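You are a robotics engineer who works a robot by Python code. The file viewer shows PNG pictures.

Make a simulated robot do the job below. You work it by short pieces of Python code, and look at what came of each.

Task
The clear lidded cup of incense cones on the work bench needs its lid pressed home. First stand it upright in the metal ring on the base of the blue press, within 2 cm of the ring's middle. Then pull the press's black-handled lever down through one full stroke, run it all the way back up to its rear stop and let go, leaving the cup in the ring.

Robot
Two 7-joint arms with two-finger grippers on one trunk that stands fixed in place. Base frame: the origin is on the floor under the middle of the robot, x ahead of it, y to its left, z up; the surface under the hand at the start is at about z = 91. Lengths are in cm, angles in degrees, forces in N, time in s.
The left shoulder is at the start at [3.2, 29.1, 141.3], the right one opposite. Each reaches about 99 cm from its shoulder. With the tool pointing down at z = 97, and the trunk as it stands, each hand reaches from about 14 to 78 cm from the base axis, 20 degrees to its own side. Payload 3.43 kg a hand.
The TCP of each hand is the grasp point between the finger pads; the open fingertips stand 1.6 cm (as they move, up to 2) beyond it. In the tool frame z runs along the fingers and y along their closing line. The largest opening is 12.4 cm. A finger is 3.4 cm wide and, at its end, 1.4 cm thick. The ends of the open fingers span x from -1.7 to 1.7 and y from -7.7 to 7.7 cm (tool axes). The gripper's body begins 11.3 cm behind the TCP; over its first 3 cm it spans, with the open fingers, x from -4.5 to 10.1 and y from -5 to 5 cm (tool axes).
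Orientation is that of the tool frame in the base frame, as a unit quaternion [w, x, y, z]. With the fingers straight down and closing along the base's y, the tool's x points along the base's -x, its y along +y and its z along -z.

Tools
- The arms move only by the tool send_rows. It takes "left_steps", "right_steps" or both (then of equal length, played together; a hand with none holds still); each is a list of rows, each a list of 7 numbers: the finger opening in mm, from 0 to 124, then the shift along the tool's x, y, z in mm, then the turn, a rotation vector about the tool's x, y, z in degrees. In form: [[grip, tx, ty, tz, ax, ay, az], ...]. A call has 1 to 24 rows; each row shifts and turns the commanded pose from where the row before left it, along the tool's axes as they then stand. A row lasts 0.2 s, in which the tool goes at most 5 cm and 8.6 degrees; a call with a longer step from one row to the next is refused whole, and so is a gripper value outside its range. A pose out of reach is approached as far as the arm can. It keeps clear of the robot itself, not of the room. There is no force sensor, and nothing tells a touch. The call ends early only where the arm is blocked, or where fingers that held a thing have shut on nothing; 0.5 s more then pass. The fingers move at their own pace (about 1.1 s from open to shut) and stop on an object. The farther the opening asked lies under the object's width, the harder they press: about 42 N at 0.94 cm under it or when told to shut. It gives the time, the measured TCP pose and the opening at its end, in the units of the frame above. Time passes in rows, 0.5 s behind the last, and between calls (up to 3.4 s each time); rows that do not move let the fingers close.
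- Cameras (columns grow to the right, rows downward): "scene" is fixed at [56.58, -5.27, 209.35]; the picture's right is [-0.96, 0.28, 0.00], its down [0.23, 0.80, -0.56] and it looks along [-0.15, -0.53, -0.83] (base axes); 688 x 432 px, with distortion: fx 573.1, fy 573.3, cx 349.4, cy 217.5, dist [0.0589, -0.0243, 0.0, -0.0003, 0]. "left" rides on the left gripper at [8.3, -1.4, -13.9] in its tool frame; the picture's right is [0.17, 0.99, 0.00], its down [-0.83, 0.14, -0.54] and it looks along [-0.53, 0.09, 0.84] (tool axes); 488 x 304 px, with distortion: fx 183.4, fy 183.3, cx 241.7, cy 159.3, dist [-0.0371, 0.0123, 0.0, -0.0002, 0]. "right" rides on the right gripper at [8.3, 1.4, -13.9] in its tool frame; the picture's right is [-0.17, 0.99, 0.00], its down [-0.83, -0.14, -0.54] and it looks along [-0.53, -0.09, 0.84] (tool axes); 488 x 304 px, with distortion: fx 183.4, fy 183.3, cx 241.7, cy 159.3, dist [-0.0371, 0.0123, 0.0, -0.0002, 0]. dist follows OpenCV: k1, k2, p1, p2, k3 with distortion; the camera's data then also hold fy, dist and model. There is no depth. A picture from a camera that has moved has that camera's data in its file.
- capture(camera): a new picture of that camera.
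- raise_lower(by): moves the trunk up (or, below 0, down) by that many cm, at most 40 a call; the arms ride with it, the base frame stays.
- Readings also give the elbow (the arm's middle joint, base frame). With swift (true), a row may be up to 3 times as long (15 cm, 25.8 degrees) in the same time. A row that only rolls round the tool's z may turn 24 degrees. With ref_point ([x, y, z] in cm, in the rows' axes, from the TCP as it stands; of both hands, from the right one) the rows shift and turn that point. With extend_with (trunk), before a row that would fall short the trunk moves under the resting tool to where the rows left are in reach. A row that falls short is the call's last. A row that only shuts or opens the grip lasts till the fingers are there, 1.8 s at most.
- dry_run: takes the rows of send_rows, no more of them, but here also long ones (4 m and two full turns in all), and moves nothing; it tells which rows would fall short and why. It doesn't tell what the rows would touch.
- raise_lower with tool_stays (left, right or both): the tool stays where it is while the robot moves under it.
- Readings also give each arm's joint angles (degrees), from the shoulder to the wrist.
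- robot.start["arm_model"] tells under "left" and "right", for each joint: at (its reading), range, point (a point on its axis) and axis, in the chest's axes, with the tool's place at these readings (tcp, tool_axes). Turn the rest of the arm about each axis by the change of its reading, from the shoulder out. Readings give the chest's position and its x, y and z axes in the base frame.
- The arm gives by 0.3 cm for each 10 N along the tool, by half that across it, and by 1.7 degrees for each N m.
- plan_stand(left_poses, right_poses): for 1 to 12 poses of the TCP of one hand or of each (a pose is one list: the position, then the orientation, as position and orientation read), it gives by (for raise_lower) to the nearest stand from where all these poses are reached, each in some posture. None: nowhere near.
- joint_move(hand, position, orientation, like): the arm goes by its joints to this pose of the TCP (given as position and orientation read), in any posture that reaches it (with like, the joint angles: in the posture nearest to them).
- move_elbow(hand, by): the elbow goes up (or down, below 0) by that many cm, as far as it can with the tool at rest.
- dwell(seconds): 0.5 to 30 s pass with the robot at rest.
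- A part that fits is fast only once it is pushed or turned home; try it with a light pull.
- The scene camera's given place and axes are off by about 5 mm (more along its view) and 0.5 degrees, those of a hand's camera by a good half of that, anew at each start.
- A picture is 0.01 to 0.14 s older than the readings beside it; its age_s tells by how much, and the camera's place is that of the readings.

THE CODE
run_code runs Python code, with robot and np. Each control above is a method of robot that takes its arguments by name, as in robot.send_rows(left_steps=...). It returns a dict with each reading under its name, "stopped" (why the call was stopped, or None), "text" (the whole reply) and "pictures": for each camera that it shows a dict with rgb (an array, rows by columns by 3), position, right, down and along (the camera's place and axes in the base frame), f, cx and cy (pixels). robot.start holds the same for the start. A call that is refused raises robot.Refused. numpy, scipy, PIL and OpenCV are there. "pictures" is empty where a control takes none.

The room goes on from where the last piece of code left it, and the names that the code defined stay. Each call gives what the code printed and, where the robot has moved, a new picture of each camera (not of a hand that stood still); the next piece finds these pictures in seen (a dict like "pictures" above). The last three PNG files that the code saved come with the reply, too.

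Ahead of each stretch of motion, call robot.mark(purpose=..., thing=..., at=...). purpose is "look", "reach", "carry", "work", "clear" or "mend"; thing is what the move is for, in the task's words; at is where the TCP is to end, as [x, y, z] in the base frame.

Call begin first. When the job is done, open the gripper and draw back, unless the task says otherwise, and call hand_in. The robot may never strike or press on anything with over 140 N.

Request:
begin()

```text
The code runs in /workdir/runs/start0.
time: 0.0
left_position: [35.37, -2.39, 144.45]
left_orientation: [0.0, 0.0, 1.0, -0.001]
left_gripper_width: 12.4
left_joint angles: [169.0, -1.0, -108.2, 94.7, -61.0, 63.0, -168.0]
left_elbow: [20.29, 25.46, 175.63]
right_position: [28.06, -42.97, 142.5]
right_orientation: [0.0, 0.0, 1.0, 0.001]
right_gripper_width: 12.39
right_joint angles: [26.5, 140.7, 18.6, 125.7, -77.5, 58.1, 135.8]
right_elbow: [-0.37, -52.44, 171.8]
trunk travel left (down, up): [-55.7, 3.4]
chest position: [1.4, -0.05, 141.71]
chest axes: [[0.9702, -0.0002, -0.2422], [0.0002, 1.0, 0.0], [0.2422, 0.0, 0.9702]]
at 0 s; pictures: scene, right, left
```

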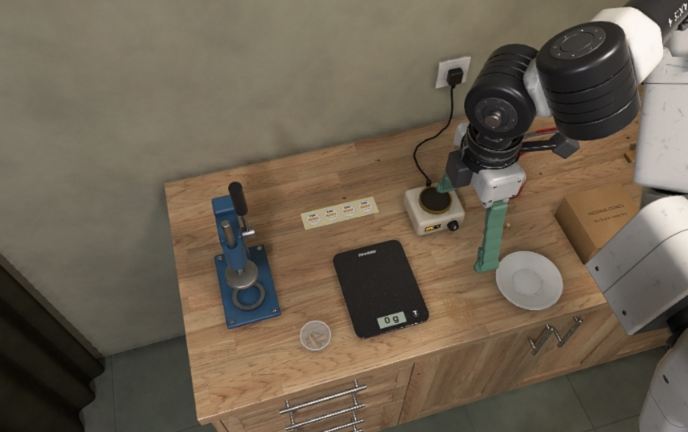

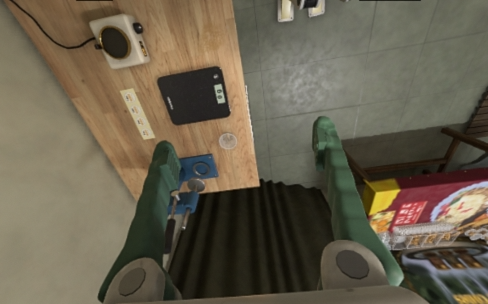

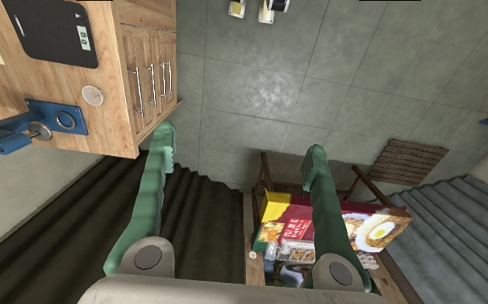

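```python
import cv2, json
from PIL import Image
S=robot.start
print(S.keys())
for k,v in S['pictures'].items():
    print(k,{a:(b if a!='rgb' else b.shape) for a,b in v.items()})
print(S['arm_model'])
def crop(p,box,s,name):
    im=Image.fromarray(p['rgb']).crop(box)
    im=im.resize((im.width*s,im.height*s),Image.BICUBIC); im.save(name)
P0=S['pictures']
crop(P0['scene'],(190,165,370,365),5,'a.png')
crop(P0['right'],(140,110,270,280),6,'b.png')
crop(P0['left'],(0,60,140,180),7,'c.png')
```

```text
dict_keys(['stopped', 'text', 'time', 'left_position', 'left_orientation', 'left_gripper_width', 'left_joint angles', 'left_elbow', 'right_position', 'right_orientation', 'right_gripper_width', 'right_joint angles', 'right_elbow', 'trunk travel left (down, up)', 'chest position', 'chest axes', 'pictures', 'arm_model'])
scene {'position': array([ 56.58,  -5.27, 209.35]), 'right': array([-0.9608,  0.2774,  0.    ]), 'down': array([ 0.2305,  0.7982, -0.5566]), 'along': array([-0.1544, -0.5348, -0.8308]), 'f': 573.1, 'cx': 349.4, 'cy': 217.5, 'fy': 573.3, 'dist': array([ 0.0589, -0.0243,  0.    , -0.0003,  0.    ]), 'model': 'radial', 'age_s': 0.02, 'rgb': (432, 688, 3)}
right {'position': array([ 19.77, -41.49, 156.43]), 'right': array([1.669e-01, 9.860e-01, 4.000e-04]), 'down': array([ 0.8303, -0.1408,  0.5393]), 'along': array([ 0.5317, -0.0898, -0.8421]), 'f': 183.4, 'cx': 241.7, 'cy': 159.3, 'fy': 183.3, 'dist': array([-0.0371,  0.0123,  0.    , -0.0002,  0.    ]), 'model': 'radial', 'age_s': 0.034, 'rgb': (304, 488, 3)}
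left {'position': array([ 27.11,  -3.95, 158.32]), 'right': array([-1.649e-01,  9.864e-01,  4.000e-04]), 'down': array([0.8314, 0.1388, 0.5381]), 'along': array([ 0.5307,  0.089 , -0.8429]), 'f': 183.4, 'cx': 241.7, 'cy': 159.3, 'fy': 183.3, 'dist': array([-0.0371,  0.0123,  0.    , -0.0002,  0.    ]), 'model': 'radial', 'age_s': 0.04, 'rgb': (304, 488, 3)}
{'left': {'at': [169.0, -1.0, -108.17, 94.65, -61.0, 63.01, -167.99], 'range': [[-66.0, 170.0], [-23.0, 147.0], [-147.0, 147.0], [2.0, 144.0], [-84.0, 84.0], [-115.0, 115.0], [-172.0, 172.0]], 'point': [[2.0, 21.6, 0.0], [2.0, 29.1, 0.0], [4.2, 28.89, 11.33], [10.32, 25.37, 37.52], [18.88, -0.92, 36.38], [26.55, -2.41, 34.54], [27.88, -2.41, 29.2]], 'axis': [[0.0, -1.0, 0.0], [-0.9816, 0.0, 0.1909], [-0.1908, 0.0175, -0.9815], [0.9337, 0.3118, -0.176], [-0.2148, 0.0945, -0.9721], [0.2021, 0.9781, 0.0504], [-0.2422, 0.0, 0.9702]], 'slides': [False, False, False, False, False, False, False], 'tcp': [32.49, -2.41, 10.77], 'tool_axes': [[-0.9702, 0.0002, -0.2422], [0.0002, 1.0, 0.0], [0.2422, 0.0, -0.9702]]}, 'right': {'at': [26.53, 140.73, 18.65, 125.75, -77.46, 58.08, 135.77], 'range': [[-66.0, 170.0], [-23.0, 147.0], [-147.0, 147.0], [2.0, 144.0], [-84.0, 84.0], [-115.0, 115.0], [-172.0, 172.0]], 'point': [[2.0, -21.61, 0.0], [2.0, -29.1, 0.0], [-1.99, -36.4, 8.0], [-8.88, -52.66, 28.59], [14.1, -38.16, 33.89], [19.86, -42.91, 30.96], [21.19, -42.91, 25.62]], 'axis': [[0.0, -1.0, 0.0], [-0.8947, 0.0, -0.4467], [-0.3458, -0.633, 0.6926], [-0.554, 0.7335, 0.3938], [0.1617, -0.3691, 0.9152], [0.677, 0.7163, 0.1693], [0.2423, 0.0002, -0.9702]], 'slides': [False, False, False, False, False, False, False], 'tcp': [25.8, -42.9, 7.19], 'tool_axes': [[-0.9702, 0.0003, -0.2423], [0.0003, 1.0, 0.0003], [0.2423, 0.0002, -0.9702]]}}
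at 0 s; pictures: a.png, b.png, c.png
```

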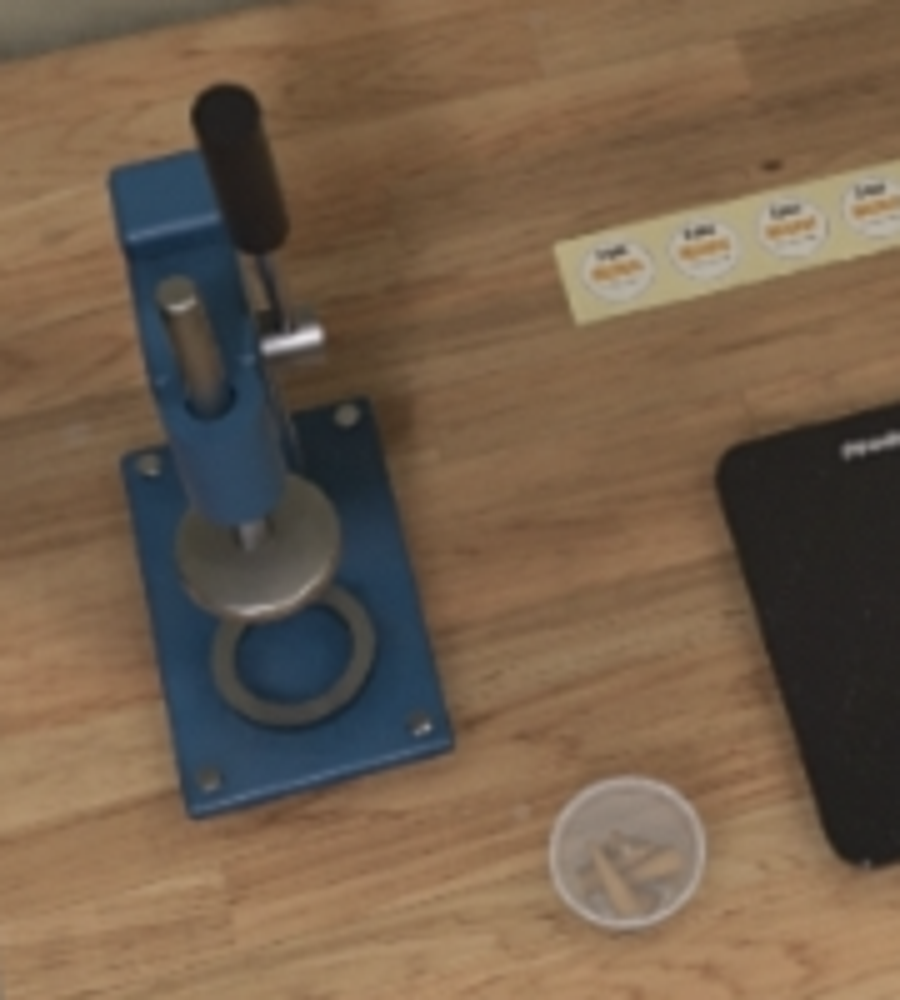

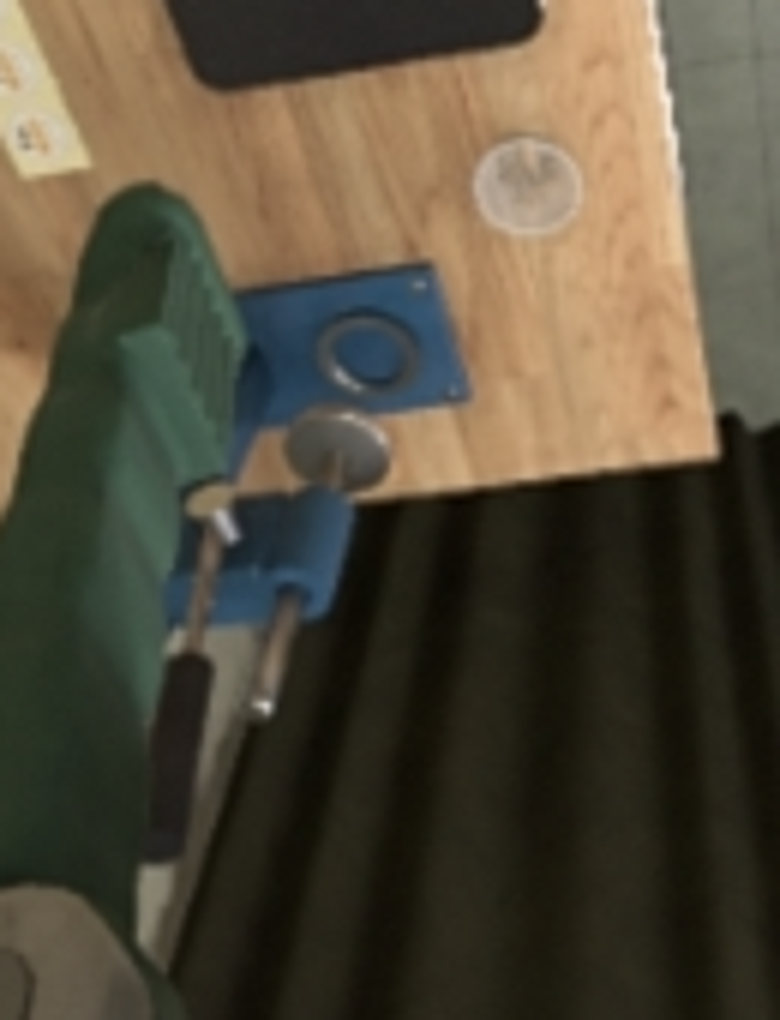

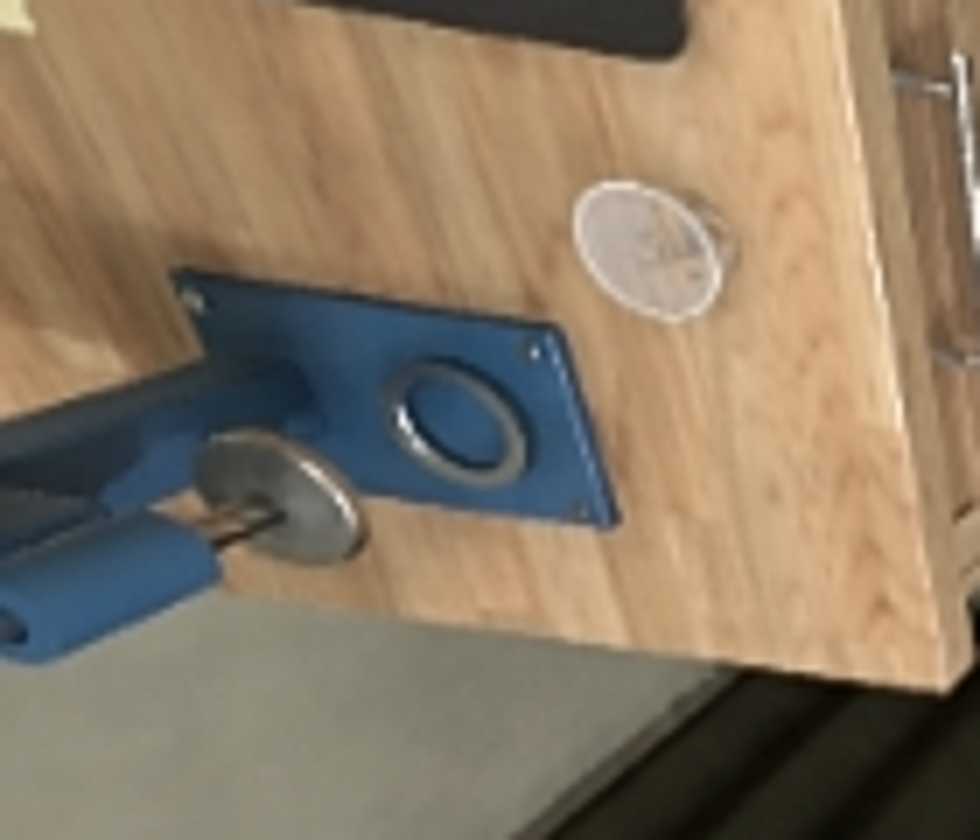

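```python
def ray(p,u,v):
    K=np.array([[p['f'],0,p['cx']],[0,p['fy'],p['cy']],[0,0,1]])
    x,y=cv2.undistortPoints(np.array([[[u,v]]],float),K,np.array(p['dist'],float))[0,0]
    d=np.array(p['right'])*x+np.array(p['down'])*y+np.array(p['along'])
    return np.array(p['position'],float),d/np.linalg.norm(d)
def proj(p,X):
    X=np.atleast_2d(np.array(X,float))-p['position']
    R=np.array([p['right'],p['down'],p['along']])
    K=np.array([[p['f'],0,p['cx']],[0,p['fy'],p['cy']],[0,0,1]])
    return cv2.projectPoints((X@R.T).reshape(-1,1,3),np.zeros(3),np.zeros(3),K,np.array(p['dist'],float))[0][:,0]
def tri(rs):
    A=np.zeros((3,3));b=np.zeros(3)
    for o,d in rs:
        M=np.eye(3)-np.outer(d,d);A+=M;b+=M@o
    X=np.linalg.solve(A,b)
    return X.round(2),[round(float(np.linalg.norm(np.cross(X-o,d))),2) for o,d in rs]
def onz(r,z):
    o,d=r;return (o+d*(z-o[2])/d[2]).round(2)
def cr(p,box,s): return lambda u,v: ray(p,box[0]+(u+.5)/s-.5,box[1]+(v+.5)/s-.5)
sc=cr(P0['scene'],(190,165),5); rc=cr(P0['right'],(140,110),6); lc=cr(P0['left'],(0,60),7)
print('cup lid',tri([sc(628,852),rc(528,186),lc(648,251)]))
print('ring',tri([sc(294,652),rc(368,352),lc(457,423)]))
print('base near corner',tri([sc(453,742),rc(432,263),lc(555,326)]))
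print('base far corner',tri([sc(190,812),rc(470,400),lc(615,525)]))
print('base back corner',tri([sc(368,398),lc(172,272)]))
print('bolt',tri([sc(420,723),rc(418,285),lc(533,350)]))
print('bolt',tri([sc(209,777),rc(451,391),lc(580,512)]))
print('bolt',tri([sc(346,415),lc(192,298)]))
print('platen',tri([sc(258,545),rc(338,448),lc(278,497)]))
print('ram top',tri([sc(177,294),rc(262,709)]))
print('handle top',tri([sc(226,110),rc(160,850)]))
print('handle bot',tri([sc(259,232),rc(190,662)]))
print('hub end',tri([sc(322,335),rc(208,497)]))
print('bench corner',tri([ray(P0['scene'],197,420),rc(719,456),lc(945,690)]))
for uv in [(550,852),(706,852),(628,775),(628,929)]: print(onz(sc(*uv),95))
```

```text
cup lid (array([ 50.23, -52.39,  94.04]), [0.34, 0.43, 0.14])
ring (array([ 62.28, -66.79,  92.06]), [0.22, 0.36, 0.23])
base near corner (array([ 56.31, -60.74,  91.04]), [0.38, 0.43, 0.16])
base far corner (array([ 68.1 , -60.76,  91.22]), [0.25, 0.26, 0.19])
base back corner (array([ 56.56, -79.92,  90.98]), [0.15, 0.15])
bolt (array([ 57.59, -61.91,  91.54]), [0.27, 0.34, 0.12])
bolt (array([ 66.97, -61.9 ,  91.75]), [0.26, 0.42, 0.19])
bolt (array([ 57.72, -79.11,  91.31]), [0.2, 0.2])
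platen (array([ 62.26, -66.73, 102.5 ]), [0.24, 0.26, 0.31])
ram top (array([ 62.41, -66.37, 122.02]), [0.11, 0.11])
handle top (array([ 59.01, -66.93, 131.26]), [0.05, 0.05])
handle bot (array([ 59.1 , -68.89, 121.4 ]), [0.03, 0.03])
hub end (array([ 57.86, -70.89, 110.74]), [0.06, 0.06])
bench corner (array([ 76.94, -43.09,  90.97]), [0.32, 0.35, 0.34])
[ 53.67 -53.18  95.  ]
[ 47.36 -51.34  95.  ]
[ 49.66 -55.63  95.  ]
[ 51.33 -49.    95.  ]
at 0 s; pictures: none, as the robot has not moved
```

```python
from scipy.spatial.transform import Rotation as Rot, Slerp
def avgcap(cam,n=6):
    ps=[robot.capture(camera=cam)['pictures'][cam] for _ in range(n)]
    p=dict(ps[-1]); p['rgb']=np.mean([q['rgb'].astype(float) for q in ps],0).round().astype(np.uint8); return p
def circ(c,r,n=40):
    a=np.linspace(0,2*np.pi,n); return np.array(c)+r*np.c_[np.cos(a),np.sin(a),0*a]
def overlay(p,box,s,curves,name):
    im=Image.fromarray(p['rgb']).crop(box); im=np.array(im.resize((im.width*s,im.height*s),Image.BICUBIC))
    for c in curves:
        uv=(proj(p,c)-np.array(box[:2])+.5)*s-.5
        for q in uv: cv2.circle(im,(int(round(q[0])),int(round(q[1]))),1,(255,0,0),-1)
    Image.fromarray(im).save(name)
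def q2R(q): return Rot.from_quat([q[1],q[2],q[3],q[0]]).as_matrix()
def R2q(R):
    q=Rot.from_matrix(R).as_quat(); return [float(q[3]),float(q[0]),float(q[1]),float(q[2])]
def Rhead(az,th):
    az,th=np.radians([az,th])
    z=np.array([np.sin(th)*np.cos(az),np.sin(th)*np.sin(az),-np.cos(th)])
    x=np.array([np.cos(th)*np.cos(az),np.cos(th)*np.sin(az),np.sin(th)])
    return np.c_[x,np.cross(z,x),z]
def Rlev(a):
    a=np.radians(a); x=np.array([0,np.sin(a),np.cos(a)]); z=np.array([1.,0,0]); return np.c_[x,np.cross(z,x),z]
Rg=Rhead(-58,62)
hub=np.array([59,-70.9,110.7])
poses=[[50.2,-52.4,94]+R2q(Rg),[62.3,-66.8,95]+R2q(Rg)]+[list(hub+17*Rlev(a)[:,0])+R2q(Rlev(a)) for a in (0,11,45,90,120,140)]
print(robot.plan_stand(right_poses=[[float(x) for x in p] for p in poses])['text'])
crop(P0['scene'],(290,310,340,360),16,'a.png')
crop(P0['left'],(70,75,115,115),20,'b.png')
crop(P0['scene'],(380,40,688,330),3,'c.png')
for uv in [(165,182),(197,420),(600,305),(333,258),(396,240),(430,318),(358,338),(435,200),(529,280),(600,210)]: print(uv,onz(ray(P0['scene'],*uv),90.6))
```

```text
by: -10.0
(165, 182) [  77.25 -105.55   90.6 ]
(197, 420) [ 77.3  -43.35  90.6 ]
(600, 305) [-12.89 -43.47  90.6 ]
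(333, 258) [ 41.48 -71.65  90.6 ]
(396, 240) [ 25.46 -72.25  90.6 ]
(430, 318) [ 24.74 -50.87  90.6 ]
(358, 338) [ 41.48 -50.8   90.6 ]
(435, 200) [ 12.11 -80.82  90.6 ]
(529, 280) [ -0.56 -53.49  90.6 ]
(600, 210) [-26.1  -66.55  90.6 ]
at 0 s; pictures: scene, a.png, b.png, c.png
```

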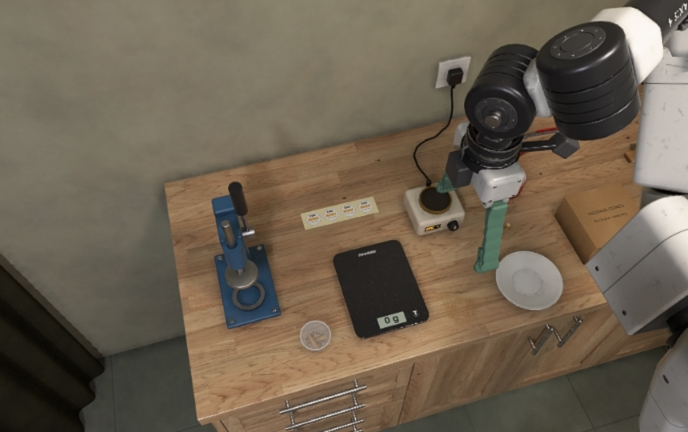

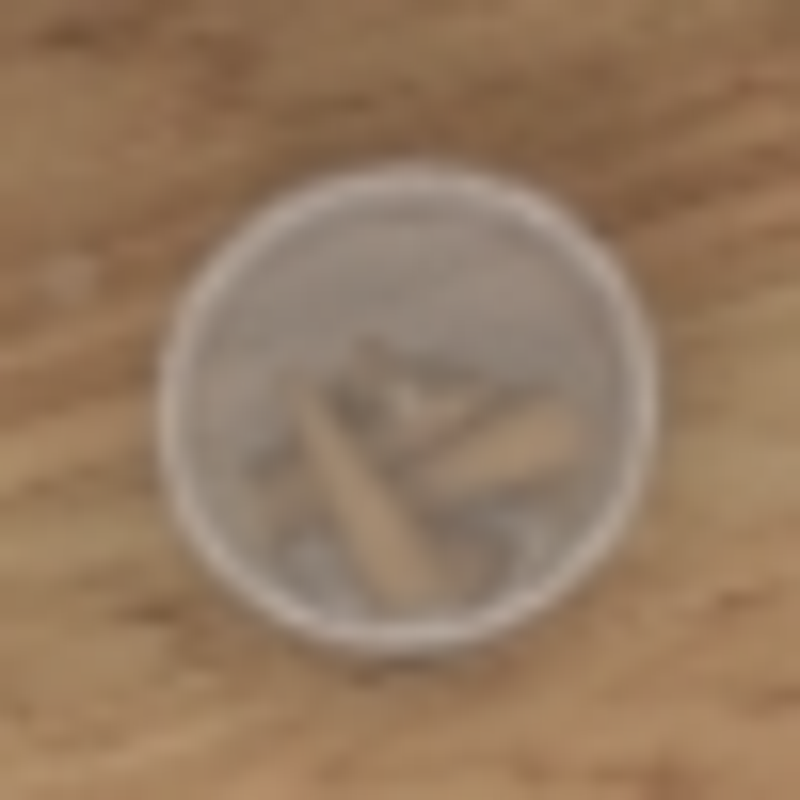

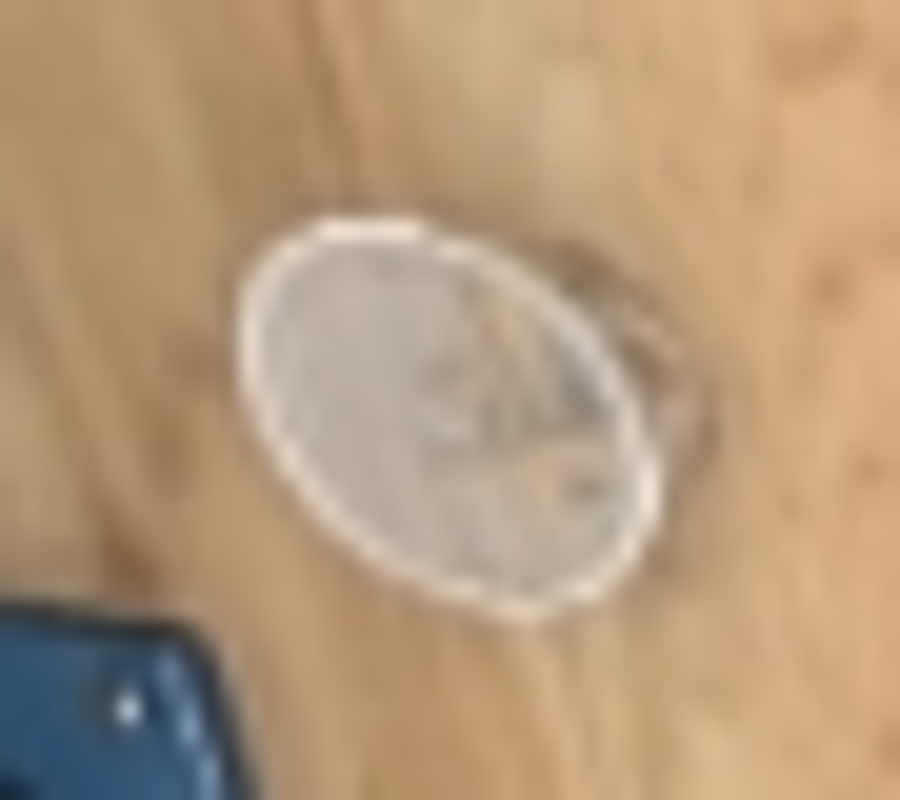

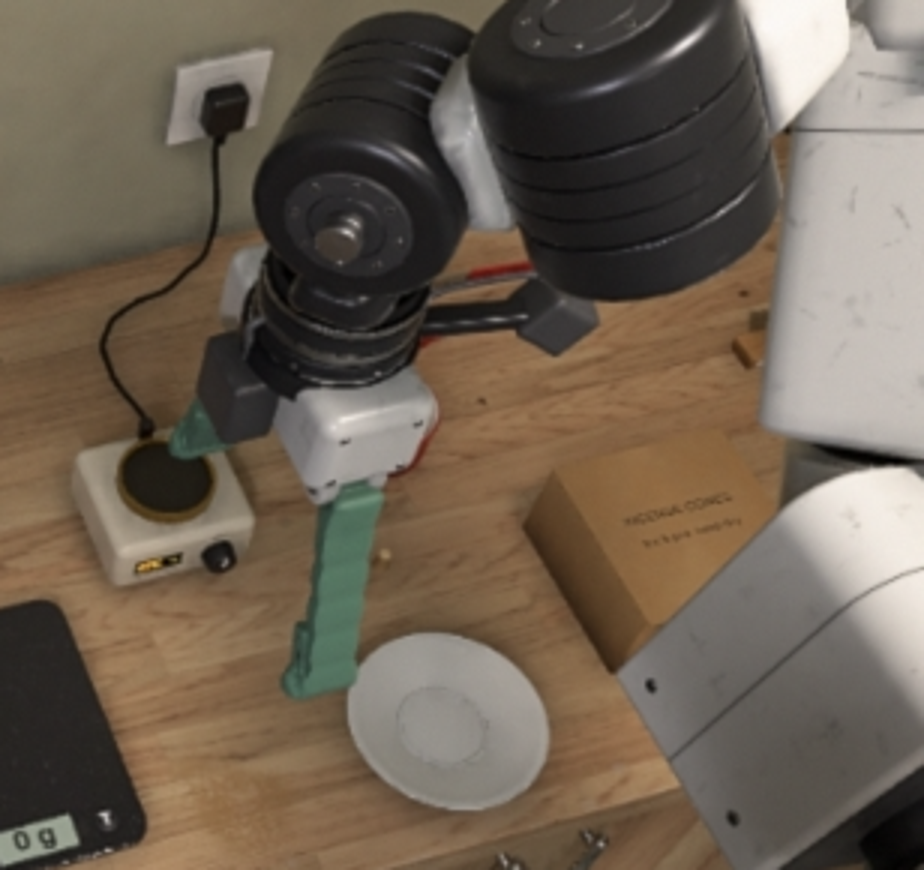

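```python
from scipy.optimize import least_squares
M=S['arm_model']['right']
def fk(q,chest_p,chest_A):
    Rr=np.eye(3);t=np.zeros(3);pts=[]
    for i in range(7):
        a=np.array(M['axis'][i]);a=a/np.linalg.norm(a);p=np.array(M['point'][i])
        pts.append(Rr@p+t)
        Ri=Rot.from_rotvec(a*np.radians(q[i]-M['at'][i])).as_matrix()
        t=Rr@(p-Ri@p)+t;Rr=Rr@Ri
    C=np.array(chest_A).T
    return C@(Rr@np.array(M['tcp'])+t)+chest_p, C@Rr@np.array(M['tool_axes']).T, np.array(pts)@C.T+chest_p
cp0=np.array(S['chest position']);cA0=S['chest axes']
print(fk(S['right_joint angles'],cp0,cA0)[:2])
lo,hi=np.array(M['range']).T
def ik(p,R,q0,dz=0):
    def f(q):
        a,b,_=fk(q,cp0+[0,0,dz],cA0)
        return np.r_[a-p,np.degrees(Rot.from_matrix(b@R.T).as_rotvec())*.5,0.003*(q-q0),0.05*((q-(lo+hi)/2)/((hi-lo)/2))**3]
    s=least_squares(f,np.clip(q0,lo+2.01,hi-2.01),bounds=(lo+2,hi-2)); return s.x,np.linalg.norm(s.fun[:6])
def interp(p0,R0,p1,R1,n):
    sl=Slerp([0,1],Rot.from_matrix([R0,R1]))
    return [(np.array(p0)+(np.array(p1)-p0)*t,sl(t).as_matrix()) for t in np.arange(1,n+1)/n]
def torows(p,R,path,grip):
    rows=[]
    g=np.broadcast_to(grip,(len(path),))
    for (p1,R1),gi in zip(path,g):
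        rows.append([float(gi)]+[float(x) for x in R.T@(np.array(p1)-p)*10]+[float(x) for x in np.degrees(Rot.from_matrix(R.T@R1).as_rotvec())]); p,R=np.array(p1),R1
    return rows
p0=np.array(S['right_position']);R0=q2R(S['right_orientation'])
def sim(keys,dz=0,q=None,p=None,R=None):
    q=np.array(S['right_joint angles']) if q is None else np.array(q);p=p0 if p is None else p;R=R0 if R is None else R
    for p1,R1 in keys:
        em=0
        for a,b in interp(p,R,p1,R1,6): q,e=ik(a,b,q,dz); em=max(em,e)
        p,R=np.array(p1),R1
        print(np.round(p,1),q.round(),round(e,2),round(em,2),fk(q,cp0+[0,0,dz],cA0)[2][3].round())
cup=np.array([50.2,-52.4,94.]);ring=np.array([62.3,-66.8,95.])
keys=[(cup-8*Rg[:,2],Rg),(cup,Rg),(ring,Rg),(ring-12*Rg[:,2],Rg),(hub+17*Rlev(11)[:,0]-[8,0,0],Rlev(11))]+[(hub+17*Rlev(a)[:,0],Rlev(a)) for a in (11,45,90,120,140)]
for dz in (0,-10,-20):
    print(dz);sim(keys,dz)
print(robot.dry_run(right_steps=torows(p0,R0,keys,100))['text'])
```

```text
(array([ 28.16446954, -42.97561276, 142.42314927]), array([[-9.99969397e-01,  2.67723366e-03, -8.45667923e-04],
       [ 2.60657885e-03,  9.99995833e-01,  1.17459944e-03],
       [ 8.48800803e-04,  1.23911752e-03, -9.99972019e-01]]))
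0
[ 46.5 -46.4  97.8] [-64. 145.  32. 120. -80. -49.  61.] 9.75 9.75 [ 36. -50. 145.]
[ 50.2 -52.4  94. ] [-64. 145.  23. 111. -61. -52.  46.] 8.67 9.49 [ 35. -50. 145.]
[ 62.3 -66.8  95. ] [-64. 145.  13.  86. -37. -40.  23.] 6.03 7.73 [ 35. -51. 145.]
[ 56.7 -57.8 100.6] [-64. 145.  28. 101. -67. -49.  42.] 3.56 5.3 [ 36. -50. 145.]
[ 51.  -67.7 127.4] [ -45.  145.  -18.  117.  -82. -113.   70.] 8.35 8.35 [ 31. -52. 154.]
[ 59.  -67.7 127.4] [ -53.  145.  -11.  104.  -82. -113.   72.] 8.57 8.57 [ 33. -52. 151.]
[ 59.  -58.9 122.7] [ -53.  145.   -0.  114.  -82. -113.   24.] 5.91 8.17 [ 34. -51. 151.]
[ 59.  -53.9 110.7] [ -64.  145.    9.  113.  -82. -113.  -27.] 6.1 6.1 [ 35. -51. 145.]
[ 59.  -56.2 102.2] [ -64.  145.    5.  114.  -82. -113.  -54.] 12.78 12.78 [ 35. -51. 145.]
[ 59.  -60.   97.7] [ -64.  145.    1.  114.  -82. -113.  -70.] 17.24 17.24 [ 35. -51. 145.]
-10
[ 46.5 -46.4  97.8] [-55. 145.  31. 126. -82. -44.  61.] 8.67 8.67 [ 35. -50. 141.]
[ 50.2 -52.4  94. ] [-64. 145.  32. 113. -82. -50.  58.] 4.71 8.03 [ 36. -50. 135.]
[ 62.3 -66.8  95. ] [-64. 143.  27.  85. -56. -45.  24.] 0.0 3.09 [ 35. -51. 135.]
[ 56.7 -57.8 100.6] [-58. 145.  33. 105. -82. -46.  48.] 0.76 0.76 [ 35. -50. 139.]
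[ 51.  -67.7 127.4] [ -5. 132. -59. 111.  78. -18. -81.] 0.0 0.03 [ 12. -60. 153.]
[ 59.  -67.7 127.4] [ -3. 125. -41. 103.  57. -17. -78.] 0.0 0.0 [ 12. -62. 150.]
[ 59.  -58.9 122.7] [  -9.  120.  -31.  115.   58.  -26. -129.] 0.0 0.0 [ 13. -63. 147.]
[ 59.  -53.9 110.7] [ -46.  135.  -23.  108.   82.  -39. -170.] 3.62 3.62 [ 28. -57. 142.]
[ 59.  -56.2 102.2] [ -64.  145.  -29.   87.   82.  -48. -170.] 9.11 9.11 [ 34. -52. 135.]
[ 59.  -60.   97.7] [ -64.  145.  -29.   82.   66.  -47. -170.] 12.94 12.94 [ 34. -52. 135.]
-20
[ 46.5 -46.4  97.8] [-36. 145.  29. 135. -82. -33.  58.] 8.28 9.58 [ 30. -50. 140.]
[ 50.2 -52.4  94. ] [-46. 145.  27. 124. -82. -41.  56.] 4.75 7.71 [ 33. -50. 135.]
[ 62.3 -66.8  95. ] [-50. 140.  26.  93. -63. -42.  22.] 0.0 3.14 [ 32. -53. 132.]
[ 56.7 -57.8 100.6] [-41. 145.  29. 113. -82. -37.  44.] 0.82 0.82 [ 32. -50. 137.]
[ 51.  -67.7 127.4] [ 39. 128. -56. 114.  34.  -4. -79.] 0.0 0.01 [ -4. -61. 142.]
[ 59.  -67.7 127.4] [ 31. 118. -38. 105.  23.  -6. -80.] 0.0 0.0 [  1. -64. 138.]
[ 59.  -58.9 122.7] [  24.  117.  -35.  119.   28.  -21. -121.] 0.0 0.0 [  3. -64. 137.]
[ 59.  -53.9 110.7] [ -30.  140.  -33.  118.   82.  -39. -170.] 1.38 1.38 [ 25. -55. 140.]
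[ 59.  -56.2 102.2] [ -45.  145.  -36.   99.   79.  -39. -170.] 8.82 8.82 [ 31. -53. 135.]
[ 59.  -60.   97.7] [ -64.  145.  -40.   73.   82.  -47. -170.] 12.09 12.09 [ 34. -53. 125.]
right hand would fall short: row 1, 2, 3, 4, 5, 8, 9, 10 (row 1: joint 2, 5 at its end (1 is at the shoulder); short by 27.0 cm and 73.0 degrees; another posture of the arm reaches the last pose; with extend_with the robot looks for a place from which the rows are in reach)
at 0 s; pictures: scene
```

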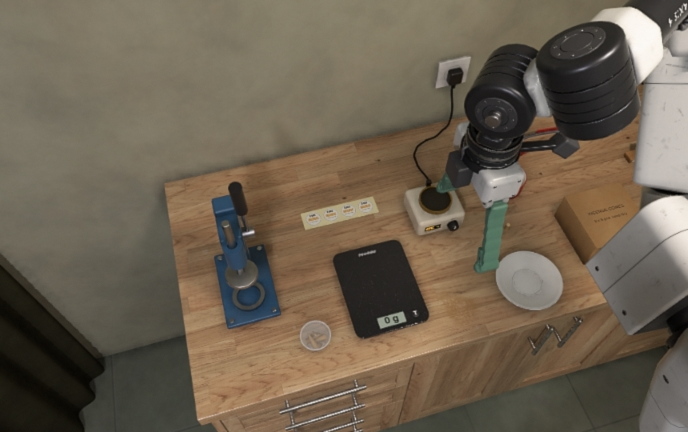

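```python
rng=np.random.default_rng(0)
def sols(p,R,dz,n=25):
    out=[]
    for _ in range(n):
        q,e=ik(p,R,rng.uniform(lo,hi),dz)
        for k in range(3): q,e=ik(p,R,q,dz)
        if e<0.1 and not any(np.abs(q-o).max()<25 for o in out): out.append(q)
    return out
for dz in (0,-10):
    for nm,(p,R) in dict(cup=(cup,Rg),ring=(ring,Rg),l11=keys[5],l90=keys[7],l120=keys[8]).items():
        print(dz,nm)
        for q in sols(p,R,dz,12): print('   ',q.round(),'margin',np.minimum(q-lo,hi-q).min().round(),'elbow',fk(q,cp0+[0,0,dz],cA0)[2][3].round())
```

```text
0 cup
    [  41.   47.  -52.   99.  -66. -102.  -13.] margin 13.0 elbow [ 18. -55. 117.]
    [ 56.  55. -85. 104.  -9. -98. -47.] margin 17.0 elbow [ 20. -59. 123.]
    [ 48.  52. -67. 103. -39. -99. -29.] margin 16.0 elbow [ 19. -58. 120.]
0 ring
    [ 56. -16.  67.  76.  19. -12. 135.] margin 7.0 elbow [ 30. -21. 114.]
    [  40.   45.  -47.   75.   33.  -67. -114.] margin 48.0 elbow [ 18. -55. 116.]
    [  98.   39. -139.   72.  -48.  -52.   12.] margin 8.0 elbow [ 34. -52. 135.]
    [ 94.  -7. 141.  76. -23. -14.  81.] margin 6.0 elbow [ 41. -27. 132.]
0 l11
    [145.  53. 145.  95.  80. -28. -80.] margin 2.0 elbow [ 21. -61. 154.]
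    [ -7. 107. -30.  99.  52. -12. -93.] margin 32.0 elbow [  9. -66. 149.]
    [ -30.   75.   31.  102.   12.   -2. -114.] margin 36.0 elbow [ -1. -67. 133.]
    [  30.   28.   54.   98.  -64.  -18. -155.] margin 17.0 elbow [ 14. -50. 110.]
    [  92.    3.   93.  101.   39. -108.   38.] margin 7.0 elbow [ 41. -34. 133.]
    [ 101.    3.  107.  102.    7. -107.   55.] margin 8.0 elbow [ 41. -34. 138.]
0 l90
    [  98.   -3.  130.  104.   24. -108.  -63.] margin 7.0 elbow [ 41. -29. 135.]
    [ 44.  75. -81. 102.  54. -15. 157.] margin 15.0 elbow [ 10. -65. 130.]
    [  6.  20.  28. 104. -25.  -6. 116.] margin 40.0 elbow [  1. -43. 105.]
    [  77.   73. -124.  100.   65.  -20.  162.] margin 10.0 elbow [ 15. -65. 133.]
    [ 38.  -7.  75.  99. -76. -26.  91.] margin 8.0 elbow [ 20. -27. 106.]
0 l120
    [ 3. 30. 12. 90. -7.  9. 90.] margin 53.0 elbow [  0. -49. 108.]
    [  61.   64. -116.   82.   69.  -16.  140.] margin 15.0 elbow [ 17. -63. 127.]
    [ 35.  -3.  76.  82. -72. -19.  48.] margin 12.0 elbow [ 18. -30. 105.]
    [  88.    4.  134.   88.   34. -105. -107.] margin 10.0 elbow [ 39. -34. 129.]
    [  92.    7.  143.   90.    9. -104.  -91.] margin 4.0 elbow [ 40. -36. 131.]
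    [ 34.  65. -74.  85.  55.  -6. 131.] margin 29.0 elbow [ 11. -63. 124.]
-10 cup
    [ 24. -18.  13. 115.  63. -30. 139.] margin 5.0 elbow [ 13. -18.  95.]
    [  37.   54.  -44.  117.  -29. -106.  -54.] margin 9.0 elbow [ 15. -59. 110.]
    [  27.   38.  -17.  114.  -68. -111.  -39.] margin 4.0 elbow [ 13. -52. 102.]
-10 ring
    [ 41.   2.  20.  86.  52. -38. 156.] margin 16.0 elbow [ 23. -32.  98.]
    [ 70.  60. -71.  87. -43. -75. -38.] margin 40.0 elbow [ 22. -61. 120.]
    [-64. 143.  27.  85. -56. -45.  24.] margin 2.0 elbow [ 35. -51. 135.]
    [  45.   55.  -46.   90.   15.  -79. -100.] margin 36.0 elbow [ 18. -59. 112.]
    [ 91. -20. 111.  90.   1. -15.  95.] margin 3.0 elbow [ 39. -19. 122.]
    [  36.   33.  -21.   84.   59.  -65. -165.] margin 7.0 elbow [ 19. -49. 102.]
-10 l11
    [ -55.   78.   67.  106.    2.   -5. -106.] margin 11.0 elbow [ -1. -67. 128.]
    [  -5.   65.   40.  106.  -23.   -7. -119.] margin 38.0 elbow [  1. -65. 117.]
    [  32.   41.   48.  102.  -63.  -19. -138.] margin 21.0 elbow [ 14. -56. 106.]
    [ 21. 111. -42. 105.  36.  -9. -88.] margin 36.0 elbow [  4. -66. 144.]
    [ 102.  101.  -95.  106.    8.   -5. -103.] margin 38.0 elbow [ -1. -68. 131.]
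    [ 53. 103. -59. 106.  21.  -6. -96.] margin 38.0 elbow [  1. -67. 137.]
    [  99.    1.   88.  106.   17. -107.   64.] margin 8.0 elbow [ 42. -33. 128.]
-10 l90
    [  86.  -14.   95.  113.   61. -112.  -64.] margin 3.0 elbow [ 39. -23. 119.]
    [ 116.    1.  143.  115.  -26. -108.  -29.] margin 4.0 elbow [ 41. -31. 137.]
    [  4.  35.  23. 116. -17. -16. 133.] margin 28.0 elbow [  1. -52. 100.]
    [  93.   84. -125.  114.   50.  -22.  161.] margin 11.0 elbow [  9. -67. 128.]
-10 l120
    [ 11.  17.  36. 103. -35.  -8.  85.] margin 40.0 elbow [  4. -42.  95.]
    [  91.   -5.  117.  102.   44. -109. -100.] margin 6.0 elbow [ 41. -29. 121.]
    [  2.  65. -19. 103.  31.  -7. 119.] margin 41.0 elbow [  3. -64. 114.]
    [ 28.   1.  60. 100. -63. -19.  70.] margin 21.0 elbow [ 14. -33.  94.]
at 0 s; pictures: none, as the robot has not moved
```

```python
def Rl(a,phi,psi,flip=0):
    # phi: heading about the handle (0: pointing +x, -90: pointing -y); psi: lean toward the hub
    R=Rhead(phi,90-psi)
    if flip: R=R@np.diag([-1,-1,1.])
    return Rot.from_rotvec([-np.radians(a),0,0]).as_matrix()@R
def Pl(a,r=17): return hub+r*np.array([0,np.sin(np.radians(a)),np.cos(np.radians(a))])
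Rg=Rhead(-52,60)
qc,e=ik(cup-8*Rg[:,2],Rg,np.array([48,52,-67,103,-39,-99,-29.]));print(qc.round(),e)
q=qc
for p in (cup,ring,ring-10*Rg[:,2]):
    q,e=ik(p,Rg,q);print(q.round(),e)
qr=q
for flip in (0,1):
  for phi in (0,-25,-50):
    for psi in (0,25,50):
        q=qr;em=0
        for a,b in interp(ring-10*Rg[:,2],Rg,Pl(11),Rl(11,phi,psi,flip),5): q,e=ik(a,b,q);em=max(em,e)
        s='';
        for a in (11,35,60,85,110,135):
            q,e=ik(Pl(a),Rl(a,phi,psi,flip),q); s+=f' {np.minimum(q-lo,hi-q).min():.0f}/{e:.1f}'
            if a==11: qa=q
            if a==110: qb=q
        print(flip,phi,psi,round(em,1),s,qa.round(),qb.round())
```

```text
[  40.   54.  -61.  119.  -33. -106.  -40.] 0.0013576541791930025
[ 55.  57. -79. 106. -36. -93. -28.] 0.0031849773846478963
[ 72.  58. -93.  79. -16. -64. -47.] 0.0022789523065551293
[ 59.  62. -71. 101. -30. -81. -45.] 0.0039524102125781755
0 0 0 0.0  43/0.0 35/0.0 5/0.0 2/6.4 2/9.9 2/7.5 [  83.   96.  -99.  101.   30.   -4. -105.] [  65.   48. -145.   41.   82.  -23. -170.]
0 0 25 0.0  38/0.0 25/0.0 2/0.0 2/7.6 2/0.0 2/1.5 [ 79.  97. -69. 106. -21. -12. -94.] [  91.   38. -145.   89.  -70. -113.  -65.]
0 0 50 0.0  9/0.0 2/0.0 2/0.8 2/7.6 2/0.6 2/0.0 [ 89.  79. -51.  91. -75. -17. -90.] [  90.   35. -145.   84.   -3. -113. -128.]
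0 -25 0 0.0  12/0.0 2/0.0 2/3.7 2/7.2 2/6.3 2/7.0 [ 111.   86. -135.  110.   53.  -42. -120.] [  45.   28.  -54.    4.   82.   51. -170.]
0 -25 25 0.0  29/0.0 15/0.0 2/6.3 2/12.2 2/3.8 2/8.3 [ 79.  91. -68. 115. -27. -49. -77.] [  48.   24. -145.    4.   82.  -69. -170.]
0 -25 50 0.0  2/0.0 2/0.0 2/6.8 2/2.0 2/3.8 2/2.9 [102.  75. -68.  97. -82. -35. -56.] [  79.   27. -145.   58.   -9. -113.  -99.]
0 -50 0 0.0  12/0.0 2/2.6 2/10.0 2/5.0 2/13.6 2/23.0 [ 122.   62. -135.  106.  -60.  -98.   -7.] [  55.   13. -145.    4.  -74. -113.  -15.]
0 -50 25 0.0  28/0.0 2/0.0 2/4.1 2/3.9 2/2.3 2/13.4 [ 46.  62. -15. 110. -54. -87. -70.] [  55.   13. -145.    4.  -59. -113.  -27.]
0 -50 50 0.0  4/0.0 2/0.0 2/2.4 2/6.9 2/0.0 2/7.6 [  58.   24.   26.   99.  -60. -111. -118.] [  61.   11. -127.   10.  -49. -113.  -41.]
1 0 0 0.0  43/0.0 35/0.0 34/0.0 30/0.0 25/0.0 22/0.0 [ 56.  96. -75. 101.  33.  -5.  77.] [ 45.  69. -87.  91.  59. -11. -39.]
1 0 25 0.0  38/0.0 25/0.0 23/0.0 12/0.0 6/0.0 5/0.0 [ 58.  99. -52. 106. -17. -11.  88.] [ 35.  51. -74.  87.  78. -25. -61.]
1 0 50 0.0  4/0.0 16/0.0 23/0.0 5/0.0 2/0.6 2/0.0 [  65.   15.   44.   98.   -8. -111.  -46.] [  90.   35. -145.   84.   -3. -113.   52.]
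1 -25 0 0.0  34/0.0 14/0.0 7/0.0 5/0.0 4/0.0 24/0.0 [ 47.  86. -67. 110.  50. -41.  57.] [ 36.  48. -76.  52.  80.  17. -23.]
1 -25 25 0.0  29/0.0 25/0.0 4/0.0 2/0.0 2/0.0 19/0.0 [ 34.  91. -23. 115. -27. -49. 103.] [ 31.  34. -57.  54.  82.   9. -36.]
1 -25 50 0.0  12/0.0 20/0.0 9/0.0 2/2.0 2/3.8 2/2.9 [  52.   25.   24.  105.    5. -103.  -15.] [  79.   27. -145.   58.   -9. -113.   81.]
1 -50 0 0.0  3/0.0 2/0.0 2/0.0 9/0.0 9/0.2 8/5.2 [ 38.  55. -41. 103.  81. -47.   4.] [ 45.  26.  -6.  11.   5. 101. -76.]
1 -50 25 0.0  28/0.0 9/0.0 2/4.1 2/5.1 2/2.3 2/13.4 [ 46.  68. -36. 112.  31. -87.  47.] [  55.   13. -145.    4.  -59. -113.  153.]
1 -50 50 0.0  9/0.0 8/0.0 2/2.4 2/6.9 2/0.0 2/7.6 [  50.   45.   -7.  102.   24. -106.   17.] [  61.   11. -127.   10.  -49. -113.  139.]
at 0 s; pictures: none, as the robot has not moved
```

```python
FL=np.diag([-1,-1,1.])
for az,th in [(-52,45),(-45,45),(-40,45),(-60,45)]:
    Rg=Rhead(az,th)@FL; print(az,th)
    q=np.array([48,52,-67,103,-39,-80,120.])
    pre=cup-9*Rg[:,2]
    for p in (pre,cup,ring,ring-10*Rg[:,2]):
        q,e=ik(p,Rg,q);print('  ',q.round(),round(e,2),fk(q,cp0,cA0)[2][3].round())
        if p is pre: qp=q
    if az==-45:
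        for t in np.linspace(0,1,9):
            a,b,c=fk(np.array(S['right_joint angles'])*(1-t)+qp*t,cp0,cA0); print('      path',a.round(),b[:,2].round(2),c[3].round())
crop(P0['left'],(0,85,100,165),10,'a.png')
print('column foot',onz(lc(305,372),91.3),onz(lc(325,425),91.3),onz(rc(275,375),91.3),onz(sc(303,470),91.3))
```

```text
-52 45
   [  18.   45.  -23.  124.  -11. -100.   94.] 0.0 [  8. -56. 114.]
   [ 21.  49. -29. 110.  -9. -86.  97.] 0.0 [  9. -57. 115.]
   [ 37.  46. -21.  78. -20. -66.  88.] 0.0 [ 17. -56. 117.]
   [ 27.  39.  -3.  99. -27. -83.  83.] 0.0 [ 13. -53. 113.]
-45 45
   [ 11.  45. -15. 127. -16. -93.  91.] 0.01 [  5. -56. 113.]
   [ 18.  52. -27. 111. -10. -80.  94.] 0.0 [  8. -58. 116.]
   [ 34.  48. -19.  80. -23. -60.  86.] 0.0 [ 15. -57. 117.]
   [ 24.  40.   3. 101. -38. -77.  85.] 0.0 [ 12. -54. 113.]
      path [ 28. -43. 142.] [-0.  0. -1.] [ -0. -53. 172.]
      path [ 36. -46. 137.] [ 0.21  0.06 -0.98] [  2. -59. 166.]
      path [ 43. -47. 133.] [ 0.43  0.12 -0.89] [  4. -63. 159.]
      path [ 50. -48. 129.] [ 0.63  0.15 -0.76] [  5. -66. 152.]
      path [ 54. -48. 125.] [ 0.78  0.11 -0.62] [  6. -68. 144.]
      path [ 57. -49. 120.] [ 0.85 -0.02 -0.52] [  7. -67. 135.]
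      path [ 56. -51. 115.] [ 0.84 -0.21 -0.5 ] [  7. -65. 127.]
      path [ 52. -50. 108.] [ 0.73 -0.39 -0.57] [  6. -61. 120.]
      path [ 46. -48. 100.] [ 0.5  -0.5  -0.71] [  5. -56. 113.]
-40 45
   [  6.  43.  -6. 128. -26. -88.  91.] 0.01 [  2. -55. 113.]
   [ 15.  53. -25. 112. -10. -75.  91.] 0.0 [  7. -59. 117.]
   [ 32.  49. -18.  81. -24. -55.  84.] 0.0 [ 14. -58. 118.]
   [ 23.  45.   3. 101. -47. -70.  93.] 0.0 [ 11. -56. 115.]
-60 45
   [  24.   43.  -28.  121.  -10. -107.   99.] 0.0 [ 11. -54. 113.]
   [ 25.  46. -31. 107.  -9. -93. 101.] 0.0 [ 11. -56. 114.]
   [ 40.  43. -24.  75. -17. -72.  91.] 0.0 [ 19. -55. 117.]
   [ 33.  39. -11.  96. -20. -90.  86.] 0.0 [ 16. -53. 114.]
column foot [ 60.96 -75.1   91.3 ] [ 64.05 -75.26  91.3 ] [ 63.36 -74.14  91.3 ] [ 60.38 -76.54  91.3 ]
at 0 s; pictures: a.png
```

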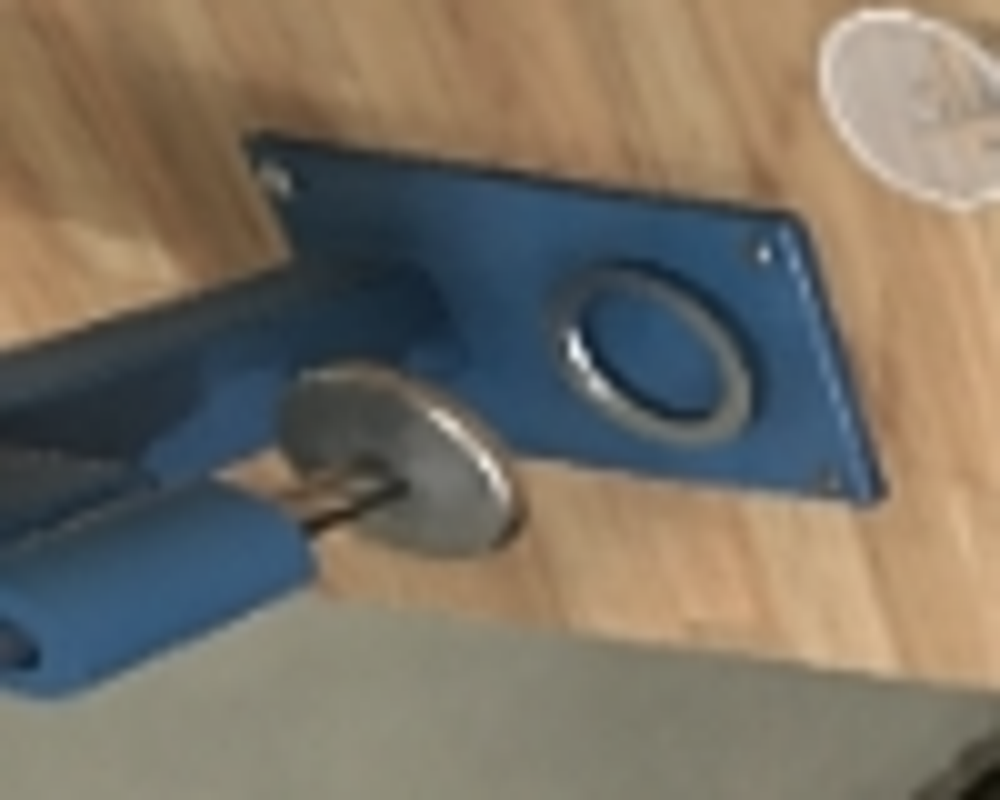

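```python
Rg=Rhead(-48,45)@FL
pre=cup+[0,0,.3]-9*Rg[:,2]
qp,e=ik(pre,Rg,np.array([14,48,-20,125,-14,-95,92.]));print(qp.round(),e,pre)
L=lambda v:[float(x) for x in v]
robot.mark(purpose='reach',thing='clear lidded cup of incense cones',at=L(cup))
r=robot.joint_move(hand='right',position=L(pre),orientation=R2q(Rg),like=L(qp))
print(r['text'])
cp,cR=pre.copy(),Rg.copy()
```

```text
[ 14.  46. -19. 126. -13. -97.  91.] 0.0002722847374897007 [ 45.9416789  -47.67065529 100.66396103]
time: 5.7
left_position: [35.36, -2.39, 144.45]
left_orientation: [0.0, 0.0, 1.0, -0.001]
left_gripper_width: 12.4
left_joint angles: [169.1, -1.0, -108.2, 94.6, -61.0, 63.0, -168.0]
left_elbow: [20.29, 25.46, 175.63]
right_position: [45.9, -47.7, 100.62]
right_orientation: [0.351, 0.375, 0.844, -0.156]
right_gripper_width: 12.39
right_joint angles: [13.8, 46.3, -19.6, 126.3, -11.6, -96.4, 90.9]
right_elbow: [6.07, -55.93, 113.92]
trunk travel left (down, up): [-55.7, 3.4]
chest position: [1.41, -0.04, 141.69]
chest axes: [[0.97, 0.0, -0.2429], [0.0, 1.0, -0.0001], [0.2429, 0.0, 0.97]]
at 6 s; pictures: scene, right
```

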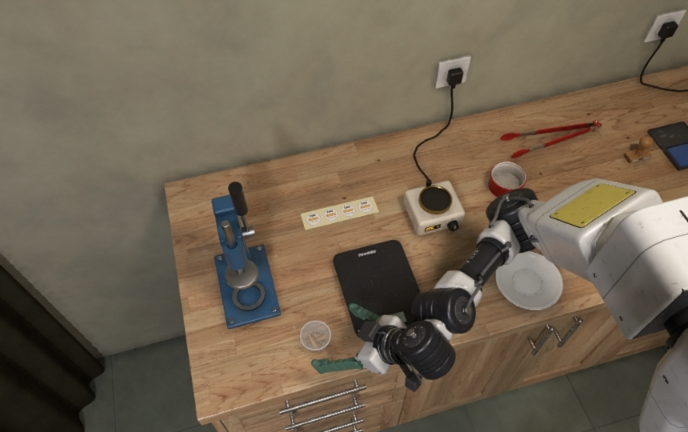

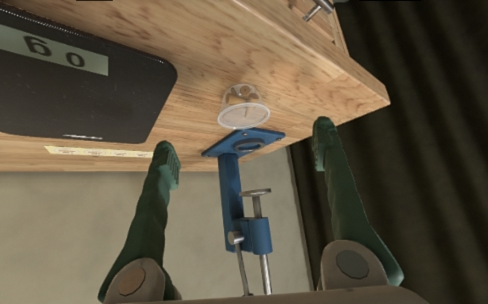

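```python
P1=dict(seen)
crop(P1['right'],(195,75,295,165),10,'a.png')
crop(P1['right'],(205,175,295,304),8,'b.png')
crop(P1['scene'],(290,280,470,400),5,'c.png')
print(P1['right']['position'])
```

```text
[ 36.32 -35.16 104.65]
at 6 s; pictures: a.png, b.png, c.png
```

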